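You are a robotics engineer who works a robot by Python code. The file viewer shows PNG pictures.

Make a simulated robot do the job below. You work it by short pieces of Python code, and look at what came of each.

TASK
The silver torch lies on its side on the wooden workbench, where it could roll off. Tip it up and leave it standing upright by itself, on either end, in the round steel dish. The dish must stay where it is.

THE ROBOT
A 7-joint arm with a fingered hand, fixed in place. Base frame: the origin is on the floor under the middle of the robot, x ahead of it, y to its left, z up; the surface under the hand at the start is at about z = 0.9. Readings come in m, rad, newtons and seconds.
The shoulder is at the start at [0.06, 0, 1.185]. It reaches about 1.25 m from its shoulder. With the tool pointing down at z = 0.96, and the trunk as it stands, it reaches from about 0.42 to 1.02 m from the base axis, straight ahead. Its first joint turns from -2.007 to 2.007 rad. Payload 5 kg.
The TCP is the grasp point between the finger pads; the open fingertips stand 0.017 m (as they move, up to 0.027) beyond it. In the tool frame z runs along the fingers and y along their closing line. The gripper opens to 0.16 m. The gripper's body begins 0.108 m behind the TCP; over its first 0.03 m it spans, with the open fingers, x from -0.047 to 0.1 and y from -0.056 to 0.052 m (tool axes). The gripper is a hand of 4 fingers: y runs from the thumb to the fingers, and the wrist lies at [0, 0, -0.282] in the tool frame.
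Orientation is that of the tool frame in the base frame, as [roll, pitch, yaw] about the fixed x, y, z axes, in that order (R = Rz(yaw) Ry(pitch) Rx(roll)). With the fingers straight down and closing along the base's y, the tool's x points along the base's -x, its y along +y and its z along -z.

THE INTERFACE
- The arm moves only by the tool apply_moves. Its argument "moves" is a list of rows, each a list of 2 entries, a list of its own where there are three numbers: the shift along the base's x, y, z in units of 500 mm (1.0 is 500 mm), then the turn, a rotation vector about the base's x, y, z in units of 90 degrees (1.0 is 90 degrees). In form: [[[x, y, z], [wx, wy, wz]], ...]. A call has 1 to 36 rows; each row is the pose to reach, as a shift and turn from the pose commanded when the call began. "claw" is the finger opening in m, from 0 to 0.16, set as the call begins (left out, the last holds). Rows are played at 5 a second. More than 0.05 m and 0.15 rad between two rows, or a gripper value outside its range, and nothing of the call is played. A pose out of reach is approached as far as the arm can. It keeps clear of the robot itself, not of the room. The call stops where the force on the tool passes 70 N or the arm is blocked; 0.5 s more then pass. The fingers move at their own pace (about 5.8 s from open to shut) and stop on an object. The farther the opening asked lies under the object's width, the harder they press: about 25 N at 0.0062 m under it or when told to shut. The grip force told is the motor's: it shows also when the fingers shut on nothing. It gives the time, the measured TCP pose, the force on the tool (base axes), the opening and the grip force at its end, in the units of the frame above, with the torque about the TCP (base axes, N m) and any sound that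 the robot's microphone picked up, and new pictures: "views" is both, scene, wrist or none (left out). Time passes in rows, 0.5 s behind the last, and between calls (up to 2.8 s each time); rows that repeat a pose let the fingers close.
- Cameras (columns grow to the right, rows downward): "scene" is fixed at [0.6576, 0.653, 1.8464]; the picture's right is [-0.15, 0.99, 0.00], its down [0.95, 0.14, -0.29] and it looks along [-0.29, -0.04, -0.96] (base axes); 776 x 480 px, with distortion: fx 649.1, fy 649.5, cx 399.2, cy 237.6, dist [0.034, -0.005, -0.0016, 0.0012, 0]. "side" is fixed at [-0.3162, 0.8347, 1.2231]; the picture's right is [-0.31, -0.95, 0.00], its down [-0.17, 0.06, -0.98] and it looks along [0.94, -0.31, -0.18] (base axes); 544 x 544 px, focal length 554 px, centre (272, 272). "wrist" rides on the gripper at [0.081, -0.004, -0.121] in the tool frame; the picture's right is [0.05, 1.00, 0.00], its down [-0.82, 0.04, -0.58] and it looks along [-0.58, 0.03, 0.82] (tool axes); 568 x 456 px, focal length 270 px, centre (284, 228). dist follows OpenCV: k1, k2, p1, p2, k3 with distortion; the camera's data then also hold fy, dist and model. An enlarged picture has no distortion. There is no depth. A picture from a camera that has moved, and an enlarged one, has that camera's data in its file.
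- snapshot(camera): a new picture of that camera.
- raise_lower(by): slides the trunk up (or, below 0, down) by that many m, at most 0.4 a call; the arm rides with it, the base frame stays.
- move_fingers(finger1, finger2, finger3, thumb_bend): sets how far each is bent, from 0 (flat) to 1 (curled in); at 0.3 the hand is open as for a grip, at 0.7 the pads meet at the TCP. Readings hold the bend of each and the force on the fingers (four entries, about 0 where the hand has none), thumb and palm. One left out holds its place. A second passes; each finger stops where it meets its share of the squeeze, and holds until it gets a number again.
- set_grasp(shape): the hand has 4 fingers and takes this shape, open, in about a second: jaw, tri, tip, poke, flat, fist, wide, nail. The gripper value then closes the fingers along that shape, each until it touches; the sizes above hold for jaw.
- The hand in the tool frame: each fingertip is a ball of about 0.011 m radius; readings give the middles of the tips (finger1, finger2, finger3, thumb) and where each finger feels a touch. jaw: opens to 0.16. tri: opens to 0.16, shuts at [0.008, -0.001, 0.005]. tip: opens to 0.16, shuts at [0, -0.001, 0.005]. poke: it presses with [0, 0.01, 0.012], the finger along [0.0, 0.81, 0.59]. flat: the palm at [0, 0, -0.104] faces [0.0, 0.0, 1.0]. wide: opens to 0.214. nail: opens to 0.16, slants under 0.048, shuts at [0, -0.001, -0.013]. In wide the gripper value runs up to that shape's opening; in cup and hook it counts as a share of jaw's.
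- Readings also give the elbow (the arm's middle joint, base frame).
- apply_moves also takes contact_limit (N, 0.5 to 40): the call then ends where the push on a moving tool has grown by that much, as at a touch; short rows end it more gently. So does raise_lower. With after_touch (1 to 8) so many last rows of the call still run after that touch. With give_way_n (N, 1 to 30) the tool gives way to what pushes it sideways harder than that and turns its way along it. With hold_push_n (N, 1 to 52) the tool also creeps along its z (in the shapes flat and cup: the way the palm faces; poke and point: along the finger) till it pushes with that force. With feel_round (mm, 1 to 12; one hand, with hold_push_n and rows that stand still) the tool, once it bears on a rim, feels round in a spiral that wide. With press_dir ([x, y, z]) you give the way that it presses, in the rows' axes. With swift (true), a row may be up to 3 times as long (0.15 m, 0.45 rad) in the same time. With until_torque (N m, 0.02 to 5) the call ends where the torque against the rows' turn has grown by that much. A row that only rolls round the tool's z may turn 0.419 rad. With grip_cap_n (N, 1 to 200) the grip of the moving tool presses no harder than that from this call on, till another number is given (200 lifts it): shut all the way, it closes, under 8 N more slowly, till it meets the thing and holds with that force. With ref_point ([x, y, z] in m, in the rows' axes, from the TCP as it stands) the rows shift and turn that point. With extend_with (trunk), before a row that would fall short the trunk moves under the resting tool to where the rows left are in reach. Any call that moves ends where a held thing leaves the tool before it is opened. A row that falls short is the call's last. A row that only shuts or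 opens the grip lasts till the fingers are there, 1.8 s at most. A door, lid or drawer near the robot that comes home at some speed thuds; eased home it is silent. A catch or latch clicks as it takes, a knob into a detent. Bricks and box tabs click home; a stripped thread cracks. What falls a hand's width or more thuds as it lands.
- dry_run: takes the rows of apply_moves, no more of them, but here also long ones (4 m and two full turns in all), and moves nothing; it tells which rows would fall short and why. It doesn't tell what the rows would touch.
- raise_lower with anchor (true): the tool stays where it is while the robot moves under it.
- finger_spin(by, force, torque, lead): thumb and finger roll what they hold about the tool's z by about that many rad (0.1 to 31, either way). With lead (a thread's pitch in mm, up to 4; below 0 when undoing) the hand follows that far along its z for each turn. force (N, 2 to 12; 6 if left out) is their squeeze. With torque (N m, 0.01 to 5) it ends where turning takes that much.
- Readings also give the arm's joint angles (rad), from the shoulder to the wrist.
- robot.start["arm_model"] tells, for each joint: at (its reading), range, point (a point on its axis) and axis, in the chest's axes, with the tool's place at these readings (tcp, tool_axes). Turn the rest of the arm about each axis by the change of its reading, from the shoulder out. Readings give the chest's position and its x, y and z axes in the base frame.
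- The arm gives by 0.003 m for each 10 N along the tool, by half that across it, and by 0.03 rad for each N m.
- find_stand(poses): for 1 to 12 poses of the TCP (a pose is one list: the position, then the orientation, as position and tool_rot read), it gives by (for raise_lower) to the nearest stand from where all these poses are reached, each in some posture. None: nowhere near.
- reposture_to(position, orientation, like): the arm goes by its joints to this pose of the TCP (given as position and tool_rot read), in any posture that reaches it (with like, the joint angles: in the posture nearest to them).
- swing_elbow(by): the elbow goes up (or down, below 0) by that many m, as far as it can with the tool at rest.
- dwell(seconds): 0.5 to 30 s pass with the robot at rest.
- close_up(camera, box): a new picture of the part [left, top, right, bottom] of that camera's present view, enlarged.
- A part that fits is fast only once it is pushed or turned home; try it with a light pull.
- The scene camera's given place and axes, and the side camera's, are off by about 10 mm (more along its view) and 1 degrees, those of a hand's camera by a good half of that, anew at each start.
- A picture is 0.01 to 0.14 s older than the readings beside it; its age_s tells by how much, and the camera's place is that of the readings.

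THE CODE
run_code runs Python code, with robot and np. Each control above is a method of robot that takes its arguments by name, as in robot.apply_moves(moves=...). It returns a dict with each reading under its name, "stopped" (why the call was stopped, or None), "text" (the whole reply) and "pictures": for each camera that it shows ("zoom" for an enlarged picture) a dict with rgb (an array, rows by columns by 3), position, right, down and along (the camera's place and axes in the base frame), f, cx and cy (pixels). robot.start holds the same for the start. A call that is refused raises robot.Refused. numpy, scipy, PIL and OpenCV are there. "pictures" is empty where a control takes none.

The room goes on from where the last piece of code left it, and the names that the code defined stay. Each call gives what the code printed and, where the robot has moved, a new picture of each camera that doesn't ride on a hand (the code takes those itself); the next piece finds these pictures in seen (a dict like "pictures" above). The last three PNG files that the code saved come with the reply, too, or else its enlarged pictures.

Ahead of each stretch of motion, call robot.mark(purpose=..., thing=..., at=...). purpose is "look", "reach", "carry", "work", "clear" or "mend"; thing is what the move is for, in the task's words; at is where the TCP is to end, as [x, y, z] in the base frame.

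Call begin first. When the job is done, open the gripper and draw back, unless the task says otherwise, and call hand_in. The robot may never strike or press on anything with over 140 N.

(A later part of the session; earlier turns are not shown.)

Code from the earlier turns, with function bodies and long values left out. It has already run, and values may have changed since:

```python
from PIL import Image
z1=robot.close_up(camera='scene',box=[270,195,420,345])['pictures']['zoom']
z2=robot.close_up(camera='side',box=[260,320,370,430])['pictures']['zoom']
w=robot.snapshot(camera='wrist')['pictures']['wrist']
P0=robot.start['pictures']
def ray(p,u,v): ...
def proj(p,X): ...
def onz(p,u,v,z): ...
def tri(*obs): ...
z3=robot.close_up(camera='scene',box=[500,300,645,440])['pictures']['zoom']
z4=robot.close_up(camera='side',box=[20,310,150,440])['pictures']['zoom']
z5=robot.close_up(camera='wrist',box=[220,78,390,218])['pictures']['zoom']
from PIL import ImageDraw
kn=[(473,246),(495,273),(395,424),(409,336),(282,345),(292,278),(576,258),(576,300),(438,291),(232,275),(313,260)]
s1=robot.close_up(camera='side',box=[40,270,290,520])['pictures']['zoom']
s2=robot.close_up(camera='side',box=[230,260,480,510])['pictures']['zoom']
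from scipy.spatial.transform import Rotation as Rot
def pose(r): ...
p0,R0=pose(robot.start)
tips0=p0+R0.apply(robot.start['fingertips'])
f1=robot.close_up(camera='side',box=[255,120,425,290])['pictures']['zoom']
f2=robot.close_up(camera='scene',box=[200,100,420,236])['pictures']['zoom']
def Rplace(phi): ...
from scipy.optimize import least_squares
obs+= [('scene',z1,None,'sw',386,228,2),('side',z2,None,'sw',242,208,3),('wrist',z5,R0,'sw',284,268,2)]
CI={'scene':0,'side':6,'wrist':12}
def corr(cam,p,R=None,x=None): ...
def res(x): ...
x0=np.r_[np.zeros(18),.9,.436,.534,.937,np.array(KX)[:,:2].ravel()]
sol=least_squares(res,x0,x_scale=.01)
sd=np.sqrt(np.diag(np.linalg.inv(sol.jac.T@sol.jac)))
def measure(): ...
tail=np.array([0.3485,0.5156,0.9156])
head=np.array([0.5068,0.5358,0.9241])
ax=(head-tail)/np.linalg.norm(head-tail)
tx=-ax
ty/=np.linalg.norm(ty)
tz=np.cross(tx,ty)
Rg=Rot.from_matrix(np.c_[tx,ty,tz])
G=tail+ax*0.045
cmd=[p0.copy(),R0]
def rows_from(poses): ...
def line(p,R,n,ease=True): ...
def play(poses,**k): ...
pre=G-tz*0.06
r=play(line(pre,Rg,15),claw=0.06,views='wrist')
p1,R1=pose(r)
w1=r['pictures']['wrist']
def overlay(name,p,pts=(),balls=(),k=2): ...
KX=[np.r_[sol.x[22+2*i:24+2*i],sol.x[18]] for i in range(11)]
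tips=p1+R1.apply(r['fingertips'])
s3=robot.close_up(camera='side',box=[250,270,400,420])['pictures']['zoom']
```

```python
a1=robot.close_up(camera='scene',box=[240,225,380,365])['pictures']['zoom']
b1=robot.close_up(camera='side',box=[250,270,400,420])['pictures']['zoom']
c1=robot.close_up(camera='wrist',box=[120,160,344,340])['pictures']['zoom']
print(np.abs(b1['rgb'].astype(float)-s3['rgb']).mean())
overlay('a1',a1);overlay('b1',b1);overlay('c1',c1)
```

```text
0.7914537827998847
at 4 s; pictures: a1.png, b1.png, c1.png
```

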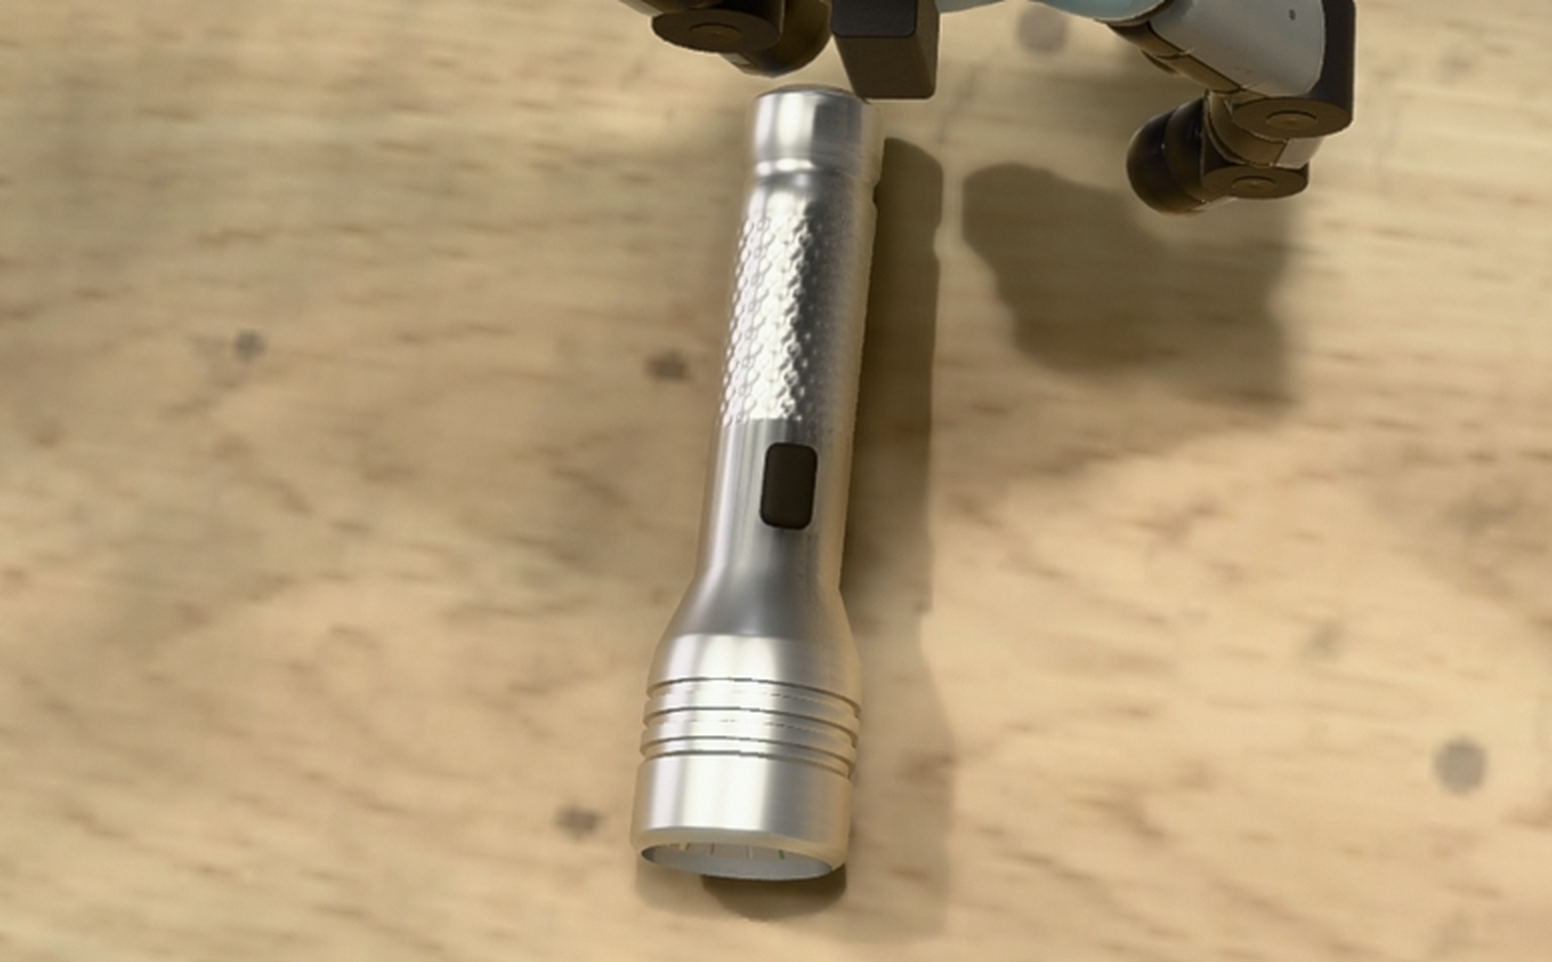

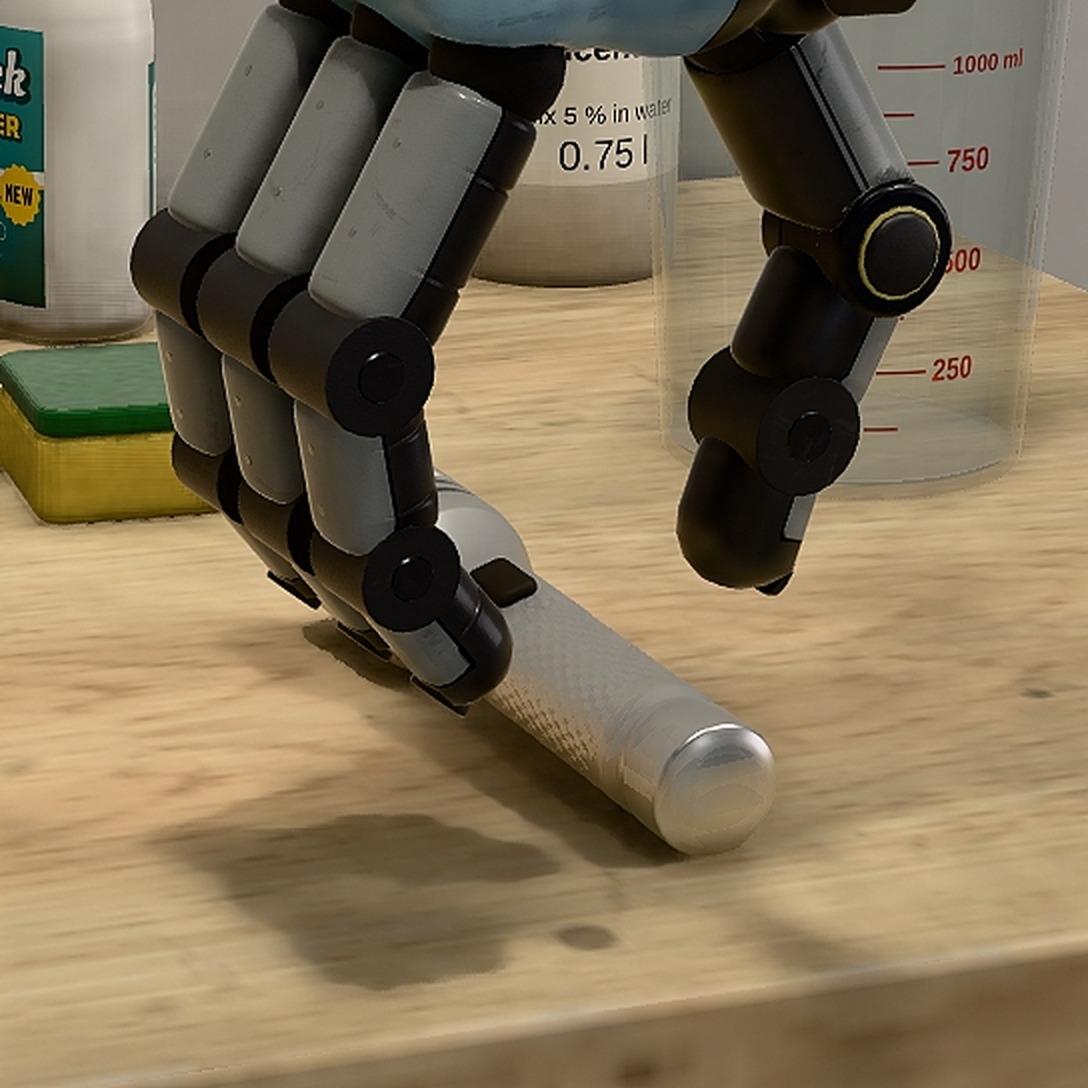

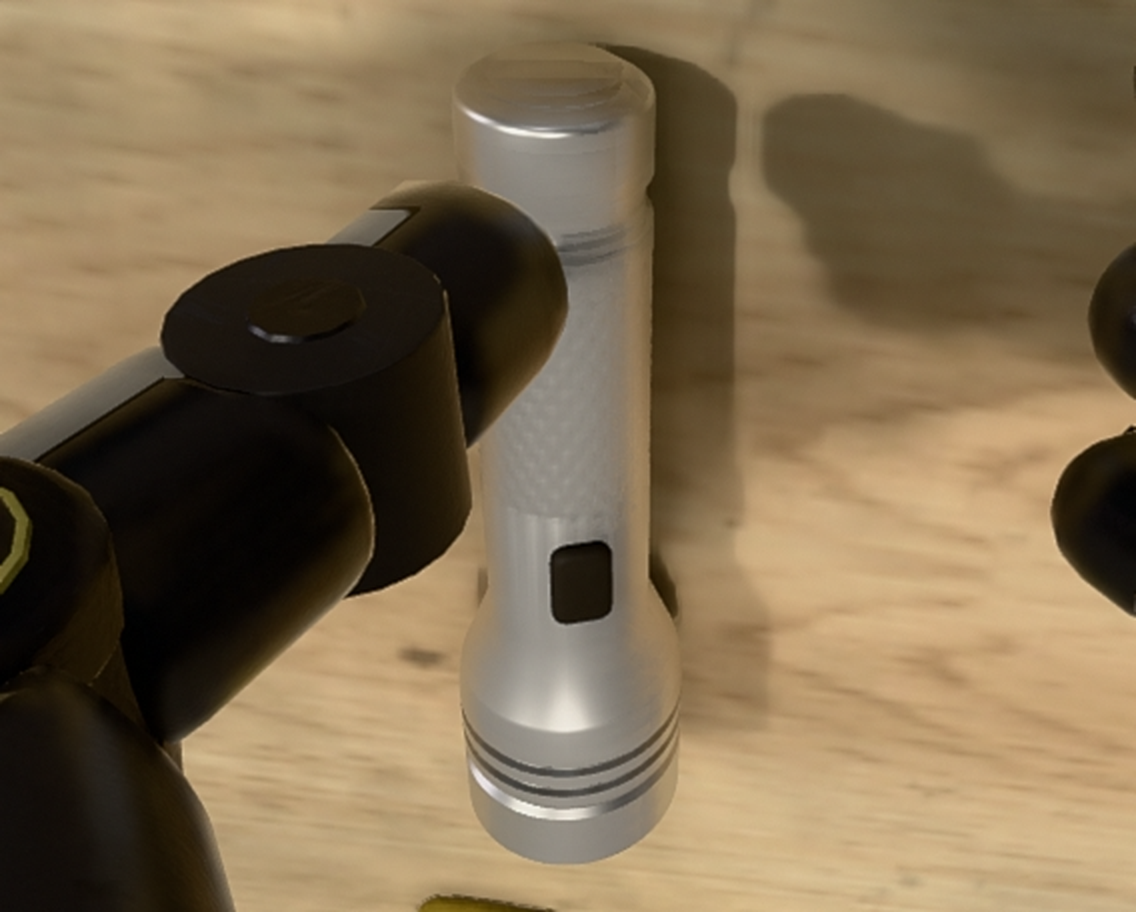

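```python
for i,uv in {0:(1043,363),2:(667,688),4:(405,578),9:(198,426)}.items(): obs.append(('wrist',w1,R1,i,uv[0]/2,uv[1]/2,0.7))
for i,uv in {0:(731,351),1:(708,452),2:(688,523),3:(427,434)}.items(): obs.append(('wrist',w1,R1,tips[i],uv[0]/2,uv[1]/2,1.5))
for i,uv in {0:(455,648),3:(732,531)}.items(): obs.append(('side',s3,None,tips[i],uv[0]/2,uv[1]/2,3))
for i,uv in {3:(1460,765),4:(578,821),5:(667,367),9:(248,345)}.items(): obs.append(('scene',a1,None,i,uv[0]/2,uv[1]/2,1.5))
sol=least_squares(res,sol.x,x_scale=.01); sd=np.sqrt(np.diag(np.linalg.inv(sol.jac.T@sol.jac)))
print(sol.cost,sol.x[18:22],sd[18:22]); measure()
a=corr('scene',a1);b=corr('side',b1);c=corr('wrist',c1,R1)
T=tri((a,818/2,104/2),(b,717/2,790/2),(c,553/2,84/2));print('tail',T)
print('switch',tri((a,789/2,486/2),(b,504/2,579/2),(c,581/2,582/2)))
H=tri((a,738/2,856/2),(c,573/2,790/2));print('head',H,onz(a,738/2,856/2,.924))
```

```text
20.174316245440277 [0.8999 0.4342 0.5307 0.9349] [0.0009 0.001  0.0008 0.0012]
tail (array([0.349 , 0.515 , 0.9146]), [0.0004, 0.0004, 0.0006])
head (array([0.5079, 0.5352, 0.9229]), [0.0003, 0.0003])
dish floor [0.5278 0.8618 0.9029]
rim [0.5301 0.8614 0.9388] [0.0008, 0.0008]
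[np.float64(0.0761), np.float64(0.0741), np.float64(0.0765), np.float64(0.0729)]
0.028865078251097628
0.027737625725330034
0.043818050457256265
tail (array([0.3971, 0.4796, 0.9155]), [0.0005, 0.0004, 0.0007])
switch (array([0.4834, 0.4923, 0.9349]), [0.0006, 0.0005, 0.0003])
head (array([0.5585, 0.4948, 0.9261]), [0.0004, 0.0004]) [0.5583 0.4949 0.924 ]
at 4 s; pictures: none, as the robot has not moved
```

```python
tail=np.array([0.3973,0.4796,0.9148]);head=np.array([0.5575,0.4948,0.9231])
ax=(head-tail)/np.linalg.norm(head-tail)
tx=-ax; ty=np.cross([0,0,-1.],tx); ty/=np.linalg.norm(ty); tz=np.cross(tx,ty)
Rg=Rot.from_matrix(np.c_[tx,ty,tz]); G=tail+ax*0.045; Pg=G-tz*0.005
ss=lambda t:(lambda t:t*t*(3-2*t))(np.clip(t,0,1))
n=11; rv=(Rg*cmd[1].inv()).as_rotvec(); d=Pg-cmd[0]; poses=[]
for t in np.arange(1,n+1)/n:
    h=ss(t/0.55); v=ss((t-0.2)/0.8)
    poses.append((cmd[0]+d*[h,h,v],Rot.from_rotvec(rv*h)*cmd[1]))
robot.mark(purpose='reach',thing='silver torch',at=Pg.round(4).tolist())
r=play(poses,views='wrist')
p2,R2=pose(r); w2=r['pictures']['wrist']; tips=p2+R2.apply(r['fingertips'])
overlay('w2',corr('wrist',w2,R2),[tail,head,G],[(t,.011) for t in tips]+[(G,.014)])
s4=robot.close_up(camera='side',box=[265,290,395,420])['pictures']['zoom']
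overlay('s4',corr('side',s4),[tail,head,G],[(t,.011) for t in tips])
```

```text
time_s: 6.1
position: [0.4406, 0.484, 0.921]
tool_rot: [3.138, 0.054, -3.049]
ft_force: [0.5, 1.2, 0.4]
torque: [-0.01, 0.02, 0.02]
gripper_width: 0.0607
grasp_force: 0.1
shape: jaw
bend: [0.55, 0.55, 0.55, 0.55]
finger forces: [0.0, 0.1, 0.1, 0.0, 0.0, 0.0]
fingertips: [[0.0303, 0.0399, 0.0063], [-0.0008, 0.04, 0.0059], [-0.03, 0.0397, 0.0061], [-0.0007, -0.0426, 0.0044]]
joint angles: [-0.696, 0.632, 0.283, 1.965, -0.393, 0.56, -0.407]
elbow: [0.3055, 0.2193, 1.5689]
joints allow a turn about the tool's z of: [4.712, -3.142]
trunk travel left (down, up): [-0.54, 0.45]
chest position: [0.0001, 0.0003, 1.1849]
chest axes: [[1.0, 0.0, -0.0002], [0.0, 1.0, -0.0003], [0.0002, 0.0003, 1.0]]
at 6 s; pictures: scene, side, w2.png, s4.png
```

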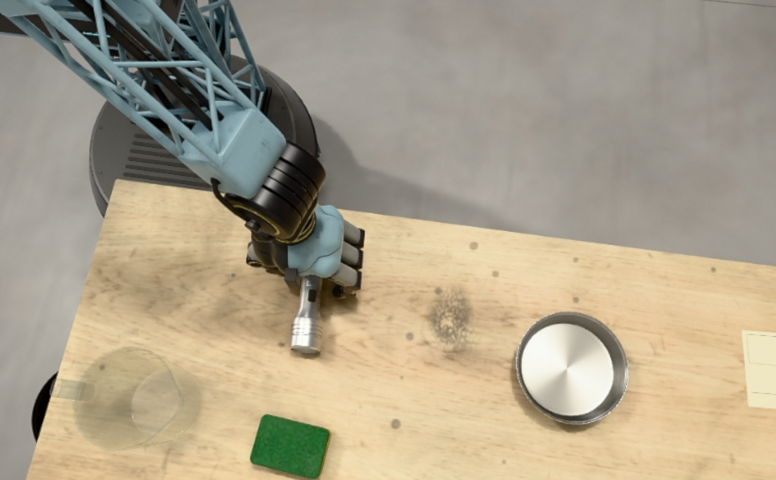

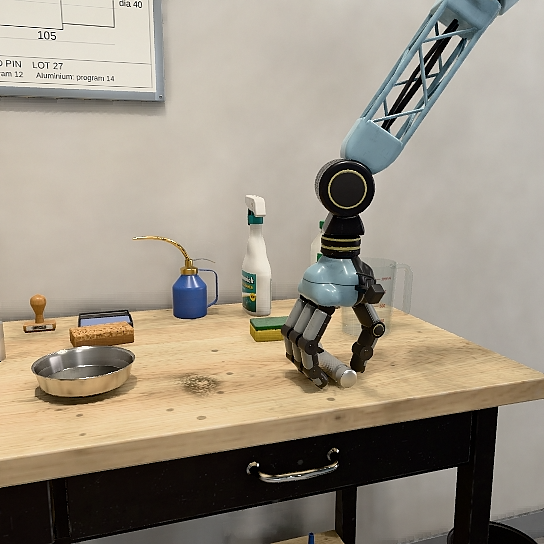

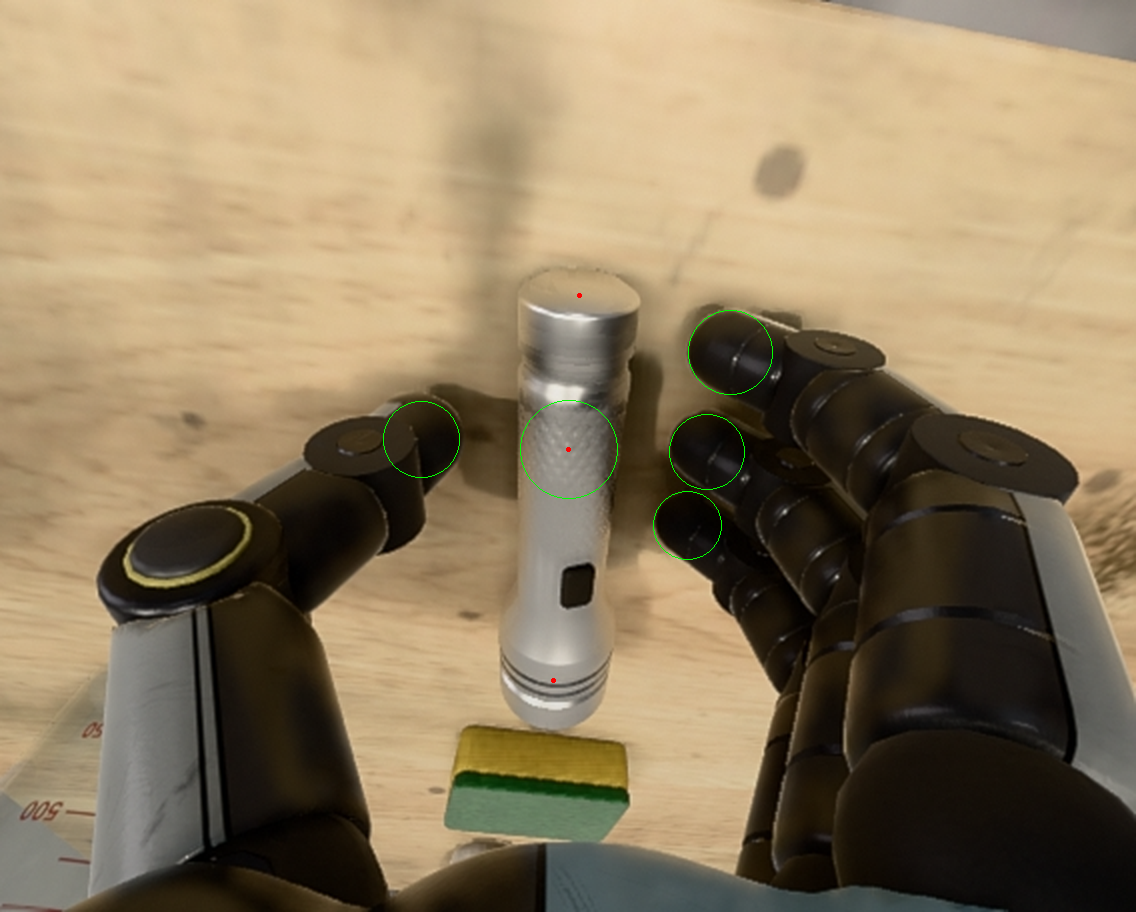

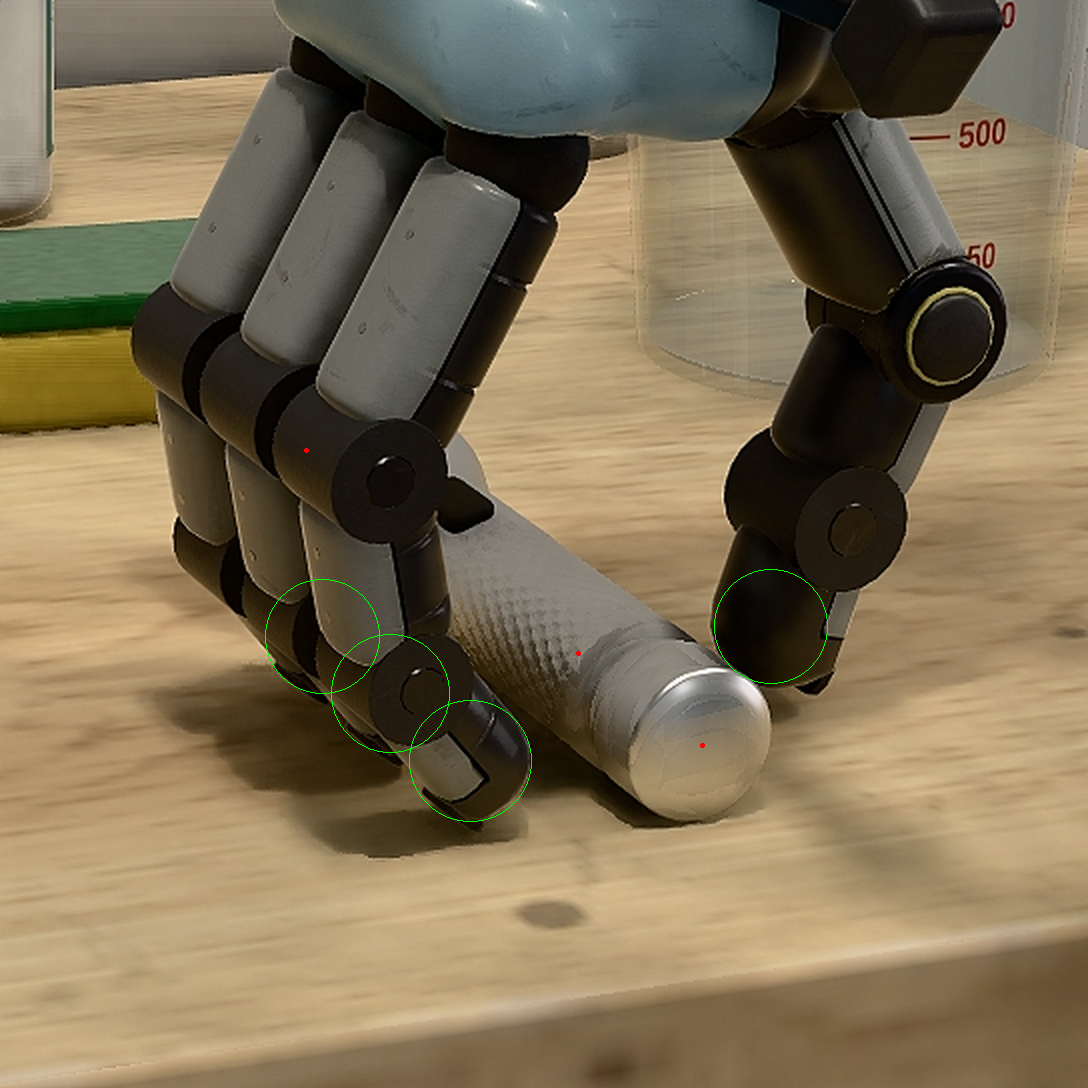

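```python
r=play([(cmd[0].copy(),cmd[1])],claw=0.0,views='wrist')
p2,R2=pose(r); w2=r['pictures']['wrist']; tips=p2+R2.apply(r['fingertips'])
overlay('w2',corr('wrist',w2,R2),[tail,head,G],[(t,.011) for t in tips]+[(G,.014)])
s4=robot.close_up(camera='side',box=[265,290,395,420])['pictures']['zoom']
overlay('s4',corr('side',s4),[tail,head,G],[(t,.011) for t in tips])
```

```text
time_s: 8.4
position: [0.4406, 0.4838, 0.9208]
tool_rot: [3.138, 0.054, -3.051]
ft_force: [-0.1, 0.6, -0.2]
mean force: [-0.11, 0.03, 0.38]
torque: [-0.01, 0.0, 0.0]
gripper_width: 0.027
grasp_force: 24.8
shape: jaw
bend: [0.64, 0.64, 0.64, 0.63]
finger forces: [6.9, 6.9, 6.7, 0.1, 21.4, 0.1]
fingertips: [[0.0301, 0.023, 0.0059], [0.0006, 0.0234, 0.0059], [-0.03, 0.0232, 0.0053], [-0.0001, -0.0248, 0.0028]]
touch: [[0.0306, 0.014, 0.0028], [0.0, 0.015, 0.0036], [-0.0295, 0.0148, 0.0045], [0.0, -0.0142, 0.0029]]
joint angles: [-0.695, 0.632, 0.283, 1.965, -0.393, 0.56, -0.407]
elbow: [0.3055, 0.2193, 1.5689]
joints allow a turn about the tool's z of: [4.712, -3.142]
trunk travel left (down, up): [-0.54, 0.45]
chest position: [-0.0, 0.0003, 1.1848]
chest axes: [[1.0, 0.0, -0.0001], [0.0, 1.0, -0.0003], [0.0001, 0.0003, 1.0]]
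at 8 s; pictures: scene, side, w2.png, s4.png
```

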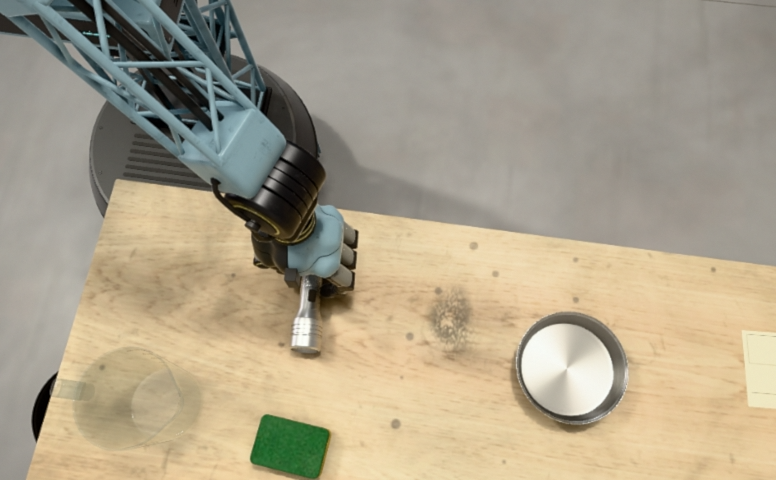

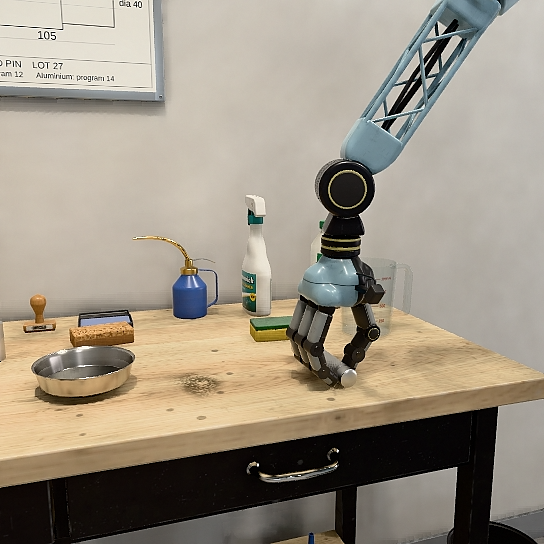

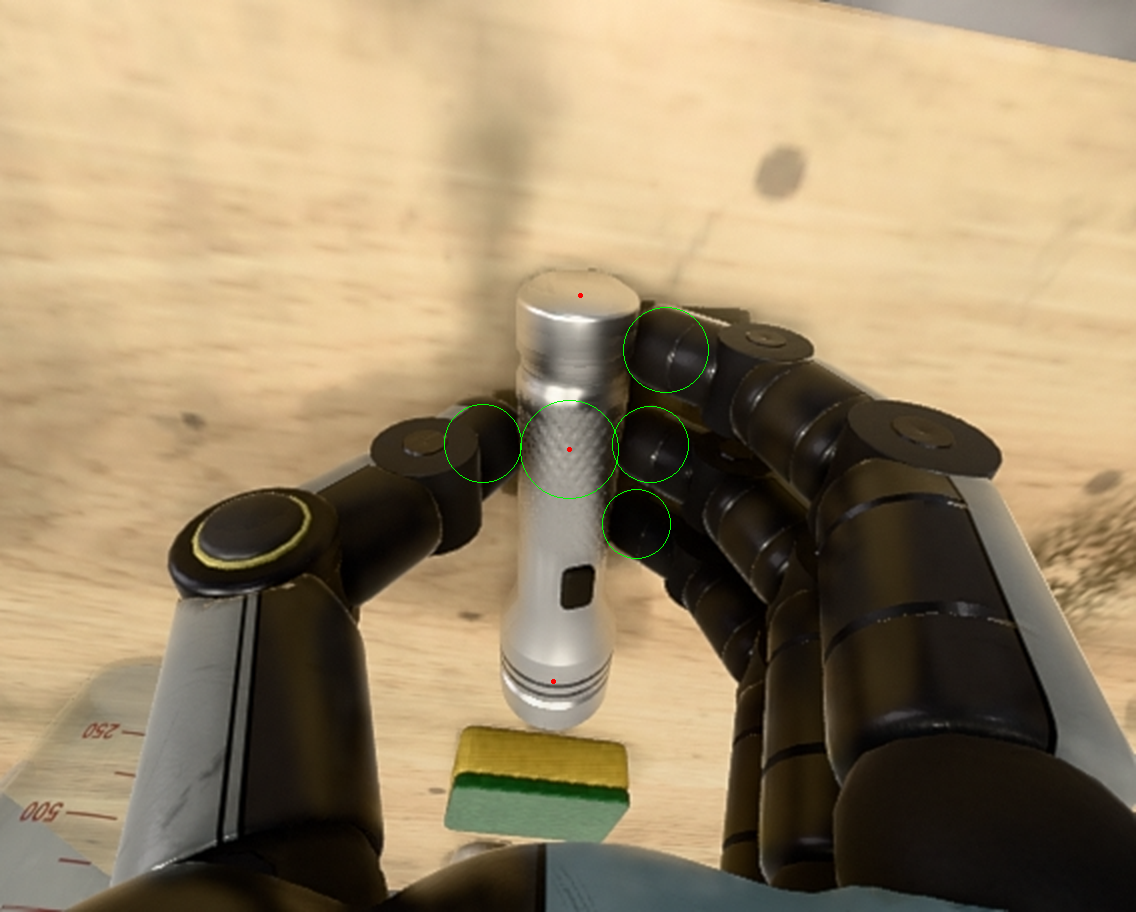

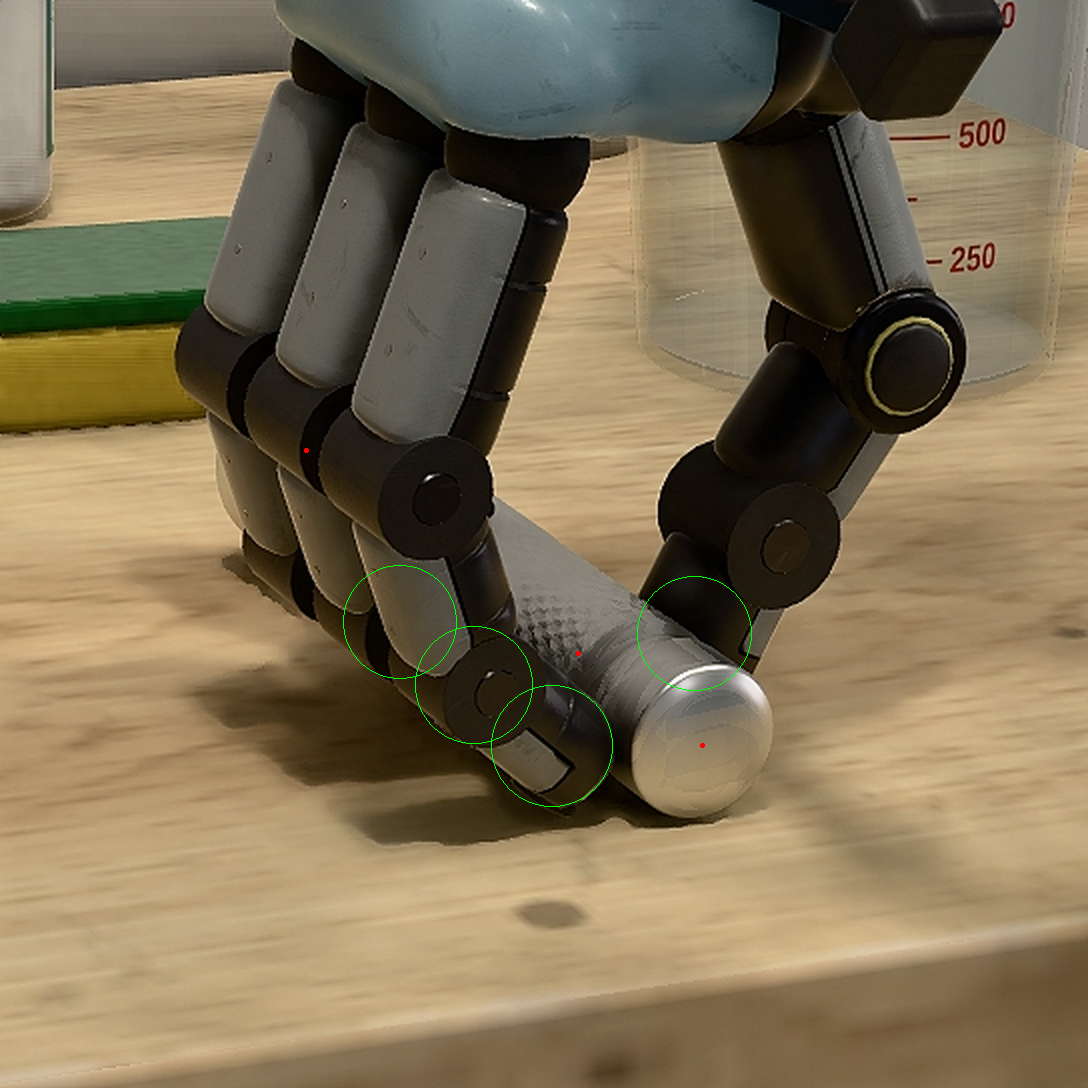

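```python
AM=robot.start['arm_model']; qa=np.array(AM['at']); chest=np.array([0,0.0002,1.1849])
def fk(q):
    R=Rot.identity(); t=np.zeros(3); pts=[]
    for i in range(7):
        pt=np.array(AM['point'][i]); a=np.array(AM['axis'][i]); a=a/np.linalg.norm(a)
        pts.append(R.apply(pt)+t+chest)
        Q=Rot.from_rotvec(a*(q[i]-qa[i])); t=t+R.apply(pt-Q.apply(pt)); R=R*Q
    return R.apply(AM['tcp'])+t+chest,R*Rot.from_matrix(np.array(AM['tool_axes']).T),np.array(pts)
lo,hi=np.array(AM['range']).T
def ik(p,R,q0,wt=0.01):
    def f(q):
        pp,RR,_=fk(q); return np.r_[(pp-p)*3,(RR*R.inv()).as_rotvec(),wt*(q-q0)]
    return least_squares(f,q0,bounds=(lo,hi)).x
q2=np.array(r['joint angles']); print(fk(q2)[0],p2)
D=np.array([0.528,0.8615,0.903]); Pa=D+[0,0,0.116+0.055]
for ph in (40,50,60,70,80,90,105):
    q=ik(Pa,Rplace(np.radians(ph)),q2); print(ph,q.round(2),np.linalg.norm(q-q2).round(2),'elbow',fk(q)[2][3].round(2),'wrist',fk(q)[2][5].round(2),np.degrees((Rplace(np.radians(ph))*R2.inv()).magnitude()).round())
```

```text
[0.4414 0.4837 0.9207] [0.4406 0.4838 0.9208]
40 [-0.69  1.17  0.81  1.59  0.29 -1.31  0.72] 2.44 elbow [0.4  0.32 1.35] wrist [0.31 0.68 1.07] 156.0
50 [-0.54  1.22  0.93  1.65  0.07 -1.18  0.69] 2.31 elbow [0.45 0.28 1.33] wrist [0.35 0.65 1.07] 149.0
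60 [-0.4   1.31  1.06  1.67 -0.14 -0.99  0.63] 2.19 elbow [0.49 0.22 1.29] wrist [0.39 0.62 1.07] 143.0
70 [-0.27  1.44  1.21  1.66 -0.32 -0.75  0.55] 2.1 elbow [0.53 0.17 1.24] wrist [0.43 0.6  1.07] 137.0
80 [-0.18  1.64  1.42  1.61 -0.4  -0.43  0.36] 2.06 elbow [0.54 0.13 1.14] wrist [0.48 0.58 1.07] 130.0
90 [-0.15  1.78  1.58  1.53 -0.21 -0.11  0.01] 2.03 elbow [0.54 0.12 1.08] wrist [0.53 0.58 1.07] 125.0
105 [-0.19  1.67  1.48  1.34  0.26  0.32 -0.36] 1.91 elbow [0.54 0.13 1.13] wrist [0.6  0.59 1.07] 116.0
at 8 s; pictures: none, as the robot has not moved
```

```python
headT=R2.inv().apply(head-p2); tailT=R2.inv().apply(tail-p2); print(headT,tailT)
def carry(ph,n=30):
    Rp=Rplace(np.radians(ph)); Pe=D+[0,0,0.05]-Rp.apply(headT); S=cmd[0]
    rv=(Rp*cmd[1].inv()).as_rotvec(); out=[]
    for t in np.arange(1,n+1)/n:
        h=ss((t-0.08)/0.92); z=S[2]+(Pe[2]+0.025-S[2])*ss(t/0.55)-0.025*ss((t-0.7)/0.3)
        out.append((np.r_[(S+(Pe-S)*h)[:2],z],Rot.from_rotvec(rv*ss((t-0.08)/0.9))*cmd[1]))
    return out
poses=carry(62); q=q2.copy()
for i,(p,R) in enumerate(poses):
    q=ik(p,R,q)
    if i%2: print(i,q.round(2),'el',fk(q)[2][3].round(2),'wr',fk(q)[2][5].round(2),'head',(p+R.apply(headT)).round(3))
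print(max((poses[i+1][1]*poses[i][1].inv()).magnitude() for i in range(29)))
print(robot.dry_run(moves=rows_from(poses))['text'])
```

```text
[-0.1174  0.0004  0.004 ] [ 0.0438 -0.0003  0.0036]
1 [-0.69  0.62  0.29  1.96 -0.38  0.58 -0.42] el [0.3  0.21 1.57] wr [0.43 0.48 1.21] head [0.559 0.495 0.931]
3 [-0.66  0.6   0.32  1.95 -0.35  0.6  -0.44] el [0.3  0.2  1.57] wr [0.43 0.48 1.23] head [0.56  0.497 0.949]
5 [-0.6   0.57  0.37  1.93 -0.27  0.62 -0.46] el [0.3  0.18 1.58] wr [0.44 0.48 1.25] head [0.563 0.504 0.971]
7 [-0.51  0.56  0.45  1.9  -0.14  0.62 -0.49] el [0.31 0.16 1.59] wr [0.46 0.47 1.28] head [0.567 0.515 0.993]
9 [-0.41  0.56  0.54  1.87  0.01  0.6  -0.5 ] el [0.32 0.14 1.59] wr [0.49 0.46 1.3 ] head [0.571 0.532 1.013]
11 [-0.3   0.59  0.65  1.85  0.18  0.53 -0.5 ] el [0.34 0.12 1.58] wr [0.5  0.46 1.31] head [0.571 0.555 1.025]
13 [-0.19  0.65  0.79  1.85  0.33  0.4  -0.5 ] el [0.37 0.09 1.56] wr [0.51 0.45 1.3 ] head [0.568 0.584 1.028]
15 [-0.09  0.79  0.97  1.87  0.45  0.2  -0.51] el [0.43 0.07 1.52] wr [0.51 0.45 1.27] head [0.562 0.621 1.021]
17 [-0.01  1.02  1.17  1.89  0.46 -0.07 -0.5 ] el [0.49 0.04 1.43] wr [0.49 0.46 1.23] head [0.553 0.663 1.005]
19 [-0.    1.28  1.33  1.89  0.36 -0.34 -0.44] el [0.54 0.04 1.32] wr [0.47 0.48 1.19] head [0.544 0.71  0.993]
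21 [-0.05  1.5   1.45  1.86  0.2  -0.55 -0.36] el [0.56 0.07 1.21] wr [0.45 0.51 1.15] head [0.537 0.756 0.983]
23 [-0.12  1.68  1.53  1.81  0.04 -0.7  -0.27] el [0.55 0.1  1.13] wr [0.42 0.55 1.12] head [0.532 0.798 0.973]
25 [-0.19  1.79  1.59  1.75 -0.1  -0.79 -0.19] el [0.53 0.13 1.08] wr [0.41 0.58 1.09] head [0.529 0.832 0.964]
27 [-0.24  1.86  1.62  1.7  -0.19 -0.83 -0.14] el [0.52 0.16 1.05] wr [0.4  0.6  1.08] head [0.528 0.854 0.956]
29 [-0.26  1.87  1.63  1.68 -0.21 -0.84 -0.12] el [0.51 0.16 1.04] wr [0.39 0.61 1.07] head [0.528 0.862 0.953]
0.13740834789356102
every row is in reach
fingertips at the last pose, as now bent (base frame): [[0.548, 0.853, 1.1], [0.548, 0.853, 1.07], [0.548, 0.853, 1.04], [0.505, 0.872, 1.07]]
at 8 s; pictures: scene, side
```

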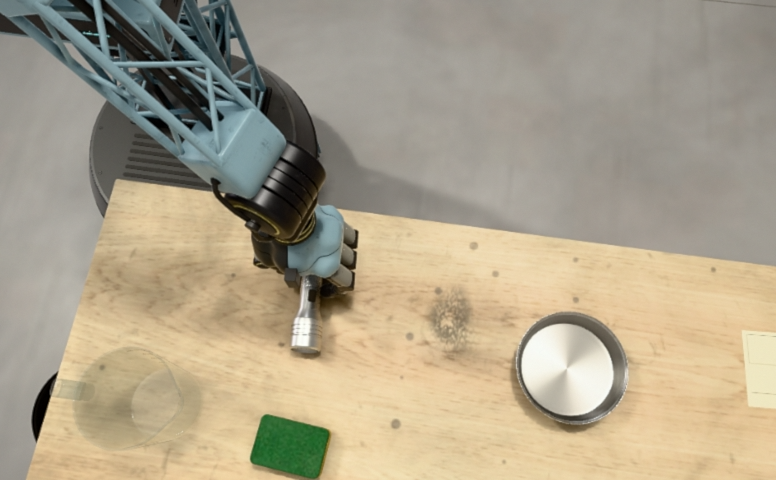

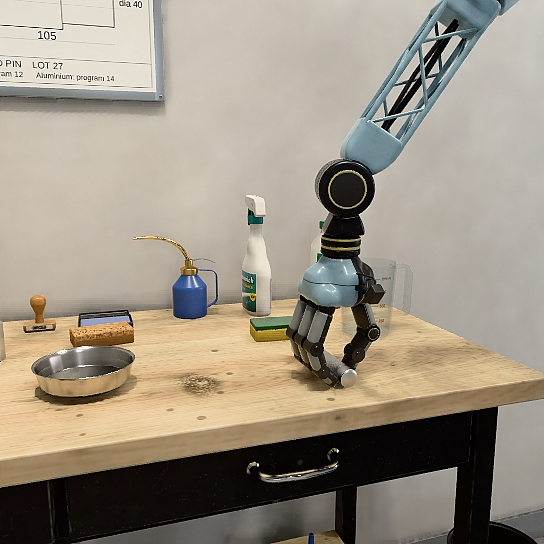

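```python
def ik_el(p,R,q0,ez):
    def f(q):
        pp,RR,pts=fk(q); return np.r_[(pp-p)*3,(RR*R.inv()).as_rotvec(),0.002*(q-q0),0.5*(pts[3][2]-ez)]
    return least_squares(f,q0,bounds=(lo,hi)).x
for ph in (55,65,75,85,95):
  for ez in (1.42,1.5,1.55):
    Rp=Rplace(np.radians(ph)); Pe=D+[0,0,0.05]-Rp.apply(headT)
    qe=ik_el(Pe,Rp,np.array([-.8,.8,.4,1.7,-.3,-.9,1.3]),ez)
    print(ph,ez,qe.round(2),np.linalg.norm(qe-q2).round(2),fk(qe)[2][3].round(2))
```

```text
55 1.42 [-0.78  1.01  0.48  1.68  0.09 -1.09  1.13] 2.36 [0.36 0.32 1.42]
55 1.5 [-1.12  0.93  0.    1.68  0.18 -1.05  1.48] 2.63 [0.25 0.38 1.45]
55 1.55 [-1.12  0.93  0.    1.68  0.18 -1.04  1.48] 2.62 [0.25 0.38 1.45]
65 1.42 [-0.7   1.01  0.49  1.68 -0.17 -1.    1.25] 2.35 [0.38 0.3  1.42]
65 1.5 [-1.05  0.93  0.    1.69 -0.1  -1.04  1.62] 2.67 [0.27 0.37 1.45]
65 1.55 [-1.05  0.93  0.    1.69 -0.1  -1.04  1.62] 2.67 [0.27 0.37 1.45]
75 1.42 [-0.67  1.    0.44  1.65 -0.46 -0.94  1.46] 2.45 [0.4  0.29 1.42]
75 1.5 [-0.98  0.94  0.    1.65 -0.38 -1.05  1.76] 2.77 [0.3  0.36 1.44]
75 1.55 [-0.98  0.94  0.    1.66 -0.38 -1.05  1.76] 2.77 [0.3  0.36 1.45]
85 1.42 [-0.7   1.    0.31  1.58 -0.74 -0.96  1.74] 2.7 [0.39 0.3  1.42]
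85 1.5 [-0.92  0.97  0.    1.59 -0.65 -1.08  1.91] 2.92 [0.33 0.35 1.43]
85 1.55 [-0.92  0.96  0.    1.59 -0.65 -1.08  1.91] 2.92 [0.32 0.34 1.43]
95 1.42 [-0.86  1.01  0.01  1.48 -0.91 -1.13  2.06] 3.12 [0.35 0.34 1.41]
95 1.5 [-0.86  1.01  0.    1.49 -0.9  -1.13  2.06] 3.11 [0.35 0.34 1.42]
95 1.55 [-0.87  1.    0.    1.49 -0.9  -1.13  2.06] 3.11 [0.35 0.34 1.42]
at 8 s; pictures: none, as the robot has not moved
```

```python
def carry2(ph,ez,n=32):
    Rp=Rplace(np.radians(ph)); Pe=D+[0,0,0.05]-Rp.apply(headT); S=cmd[0]
    qs=ik(cmd[0],cmd[1],q2,0.002); qe=ik(Pe,Rp,ik_el(Pe,Rp,np.array([-.8,.8,.4,1.7,-.3,-.9,1.3]),ez),0.002); out=[]
    for t in np.arange(1,n+1)/n:
        h=ss((t-0.08)/0.92); p,R,_=fk(qs+(qe-qs)*h)
        z=S[2]+(Pe[2]+0.025-S[2])*ss(t/0.55)-0.025*ss((t-0.7)/0.3)
        out.append((np.r_[p[:2],z],R))
    out[-1]=(Pe,Rp); return out
for ph,ez in ((55,1.42),(55,1.5),(62,1.42),(62,1.5)):
    poses=carry2(ph,ez); q=q2.copy(); print(ph,ez,max((poses[i+1][1]*poses[i][1].inv()).magnitude() for i in range(31)))
    for i,(p,R) in enumerate(poses):
        q=ik(p,R,q)
        if i%4==3: print(i,q.round(2),'el',fk(q)[2][3].round(2),'wr',fk(q)[2][5].round(2),'tcp',p.round(3),'head',(p+R.apply(headT)).round(3))
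```

```text
55 1.42 0.13484853100719682
3 [-0.68  0.6   0.31  1.96 -0.37  0.6  -0.42] el [0.3  0.21 1.57] wr [0.43 0.48 1.23] tcp [0.442 0.488 0.945] head [0.559 0.498 0.947]
7 [-0.66  0.54  0.35  1.92 -0.26  0.55 -0.35] el [0.28 0.19 1.59] wr [0.42 0.5  1.27] tcp [0.441 0.542 0.997] head [0.558 0.535 0.999]
11 [-0.67  0.52  0.39  1.86 -0.09  0.39 -0.17] el [0.27 0.19 1.6 ] wr [0.42 0.52 1.31] tcp [0.442 0.636 1.054] head [0.553 0.6   1.044]
15 [-0.67  0.58  0.45  1.81  0.11  0.08  0.03] el [0.29 0.2  1.58] wr [0.41 0.55 1.3 ] tcp [0.451 0.737 1.091] head [0.542 0.676 1.05 ]
19 [-0.59  0.75  0.64  1.78  0.2  -0.34  0.24] el [0.35 0.22 1.52] wr [0.39 0.58 1.23] tcp [0.471 0.814 1.095] head [0.53  0.752 1.015]
23 [-0.53  0.97  0.8   1.74  0.14 -0.73  0.48] el [0.41 0.24 1.44] wr [0.38 0.6  1.16] tcp [0.497 0.852 1.094] head [0.525 0.814 0.986]
27 [-0.51  1.14  0.88  1.7   0.03 -1.01  0.68] el [0.45 0.26 1.37] wr [0.37 0.62 1.1 ] tcp [0.518 0.86  1.08 ] head [0.526 0.85  0.963]
31 [-0.51  1.2   0.9   1.68 -0.01 -1.11  0.75] el [0.46 0.26 1.34] wr [0.36 0.63 1.07] tcp [0.525 0.858 1.07 ] head [0.528 0.862 0.953]
55 1.5 0.13711409175064898
3 [-0.68  0.6   0.3   1.96 -0.37  0.6  -0.42] el [0.3  0.21 1.57] wr [0.43 0.48 1.23] tcp [0.442 0.488 0.945] head [0.559 0.498 0.947]
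7 [-0.68  0.54  0.32  1.92 -0.27  0.56 -0.3 ] el [0.28 0.19 1.59] wr [0.43 0.5  1.27] tcp [0.447 0.536 0.997] head [0.564 0.524 1.   ]
11 [-0.74  0.51  0.29  1.86 -0.13  0.41 -0.05] el [0.26 0.2  1.6 ] wr [0.42 0.52 1.31] tcp [0.46  0.62  1.054] head [0.567 0.572 1.048]
15 [-0.84  0.53  0.21  1.81  0.05  0.13  0.25] el [0.25 0.22 1.59] wr [0.41 0.55 1.31] tcp [0.482 0.713 1.091] head [0.563 0.637 1.055]
19 [-0.82  0.65  0.29  1.78  0.23 -0.28  0.48] el [0.28 0.25 1.56] wr [0.4  0.58 1.25] tcp [0.505 0.789 1.095] head [0.553 0.715 1.018]
23 [-0.75  0.81  0.46  1.75  0.21 -0.69  0.75] el [0.33 0.28 1.5 ] wr [0.38 0.6  1.17] tcp [0.521 0.835 1.094] head [0.542 0.791 0.987]
27 [-0.72  0.97  0.55  1.7   0.12 -0.99  0.97] el [0.37 0.3  1.44] wr [0.37 0.62 1.1 ] tcp [0.526 0.854 1.08 ] head [0.533 0.843 0.963]
31 [-0.72  1.04  0.57  1.68  0.07 -1.1   1.05] el [0.38 0.31 1.41] wr [0.36 0.63 1.07] tcp [0.525 0.858 1.07 ] head [0.528 0.862 0.953]
62 1.42 0.1315052001944262
3 [-0.68  0.6   0.31  1.96 -0.37  0.6  -0.42] el [0.3  0.21 1.57] wr [0.43 0.48 1.23] tcp [0.442 0.488 0.945] head [0.559 0.498 0.947]
7 [-0.66  0.54  0.35  1.92 -0.27  0.56 -0.35] el [0.28 0.19 1.59] wr [0.43 0.5  1.27] tcp [0.444 0.538 0.997] head [0.561 0.532 1.   ]
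11 [-0.66  0.52  0.39  1.86 -0.1   0.41 -0.19] el [0.27 0.19 1.6 ] wr [0.42 0.52 1.31] tcp [0.449 0.627 1.054] head [0.56  0.591 1.046]
15 [-0.64  0.57  0.46  1.81  0.1   0.12 -0.  ] el [0.29 0.2  1.58] wr [0.42 0.54 1.3 ] tcp [0.459 0.724 1.091] head [0.552 0.663 1.053]
19 [-0.51  0.76  0.7   1.79  0.18 -0.28  0.18] el [0.37 0.21 1.52] wr [0.41 0.57 1.24] tcp [0.477 0.801 1.095] head [0.539 0.74  1.017]
23 [-0.42  1.01  0.91  1.75  0.07 -0.65  0.4 ] el [0.45 0.21 1.43] wr [0.4  0.59 1.17] tcp [0.5   0.844 1.094] head [0.53  0.806 0.986]
27 [-0.39  1.22  1.02  1.71 -0.1  -0.88  0.59] el [0.49 0.22 1.33] wr [0.4 0.6 1.1] tcp [0.518 0.857 1.08 ] head [0.528 0.848 0.963]
31 [-0.39  1.3   1.05  1.68 -0.18 -0.97  0.67] el [0.5  0.22 1.3 ] wr [0.39 0.61 1.07] tcp [0.526 0.858 1.07 ] head [0.528 0.862 0.953]
62 1.5 0.134408073081848
3 [-0.68  0.6   0.3   1.96 -0.37  0.6  -0.42] el [0.3  0.21 1.57] wr [0.43 0.48 1.23] tcp [0.442 0.488 0.945] head [0.56  0.497 0.947]
7 [-0.68  0.54  0.31  1.92 -0.28  0.56 -0.3 ] el [0.28 0.19 1.59] wr [0.43 0.49 1.27] tcp [0.451 0.533 0.997] head [0.568 0.522 1.001]
11 [-0.73  0.5   0.28  1.86 -0.15  0.41 -0.06] el [0.26 0.19 1.6 ] wr [0.43 0.51 1.31] tcp [0.469 0.613 1.054] head [0.577 0.566 1.05 ]
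15 [-0.8   0.53  0.24  1.81  0.04  0.13  0.21] el [0.26 0.21 1.59] wr [0.42 0.54 1.31] tcp [0.493 0.704 1.091] head [0.576 0.628 1.056]
19 [-0.72  0.66  0.39  1.79  0.18 -0.27  0.43] el [0.3  0.24 1.55] wr [0.41 0.57 1.25] tcp [0.515 0.78  1.095] head [0.566 0.707 1.019]
23 [-0.61  0.85  0.6   1.75  0.09 -0.65  0.69] el [0.37 0.25 1.49] wr [0.41 0.59 1.17] tcp [0.526 0.829 1.094] head [0.551 0.786 0.987]
27 [-0.56  1.03  0.72  1.71 -0.06 -0.91  0.9 ] el [0.42 0.26 1.41] wr [0.4 0.6 1.1] tcp [0.527 0.852 1.08 ] head [0.535 0.842 0.963]
31 [-0.55  1.11  0.75  1.68 -0.13 -1.01  0.98] el [0.44 0.27 1.38] wr [0.39 0.61 1.07] tcp [0.526 0.858 1.07 ] head [0.528 0.862 0.953]
at 8 s; pictures: none, as the robot has not moved
```

```python
poses=carry2(55,1.5)
dr=robot.dry_run(moves=rows_from(poses))['text']; print(dr)
if dr.startswith('every row is in reach'):
    robot.mark(purpose='carry',thing='silver torch',at=(poses[-1][0]-[0,0,0.05]).round(4).tolist())
    r=play(poses,views='wrist')
    p3,R3=pose(r); w3=r['pictures']['wrist']; tips=p3+R3.apply(r['fingertips'])
    ends=[p3+R3.apply(tailT),p3+R3.apply(headT)]
    overlay('w3',corr('wrist',w3,R3),ends+[D],[(t,.011) for t in tips])
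    s5=robot.close_up(camera='side',box=[10,250,165,405])['pictures']['zoom']
    overlay('s5',corr('side',s5),ends+[D])
    a5=robot.close_up(camera='scene',box=[490,290,680,430])['pictures']['zoom']
    overlay('a5',corr('scene',a5),ends+[D])
```

```text
every row is in reach
fingertips at the last pose, as now bent (base frame): [[0.547, 0.85, 1.1], [0.547, 0.85, 1.07], [0.547, 0.85, 1.04], [0.507, 0.875, 1.07]]
time_s: 15.0
position: [0.5256, 0.8583, 1.0701]
tool_rot: [1.05, -1.567, 3.051]
ft_force: [0.5, -0.5, -3.2]
torque: [0.01, 0.0, 0.01]
gripper_width: 0.027
grasp_force: 24.7
shape: jaw
bend: [0.64, 0.64, 0.64, 0.63]
finger forces: [7.1, 6.7, 6.9, 0.0, 21.9, 0.0]
fingertips: [[0.0306, 0.0221, 0.0059], [0.0006, 0.0234, 0.0059], [-0.03, 0.0232, 0.0053], [0.0004, -0.0242, 0.0034]]
touch: [[0.0301, 0.0145, 0.0023], [-0.0002, 0.0157, 0.0037], [-0.0303, 0.0151, 0.0036], [0.0003, -0.0153, 0.0035]]
joint angles: [-0.702, 1.045, 0.593, 1.677, 0.065, -1.105, 1.031]
elbow: [0.3872, 0.3082, 1.4058]
joints allow a turn about the tool's z of: [3.142, -4.363]
trunk travel left (down, up): [-0.54, 0.45]
chest position: [0.0003, 0.0005, 1.1848]
chest axes: [[1.0, 0.0, -0.0004], [0.0, 1.0, -0.0005], [0.0004, 0.0005, 1.0]]
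at 15 s; pictures: scene, side, w3.png, s5.png, a5.png
```

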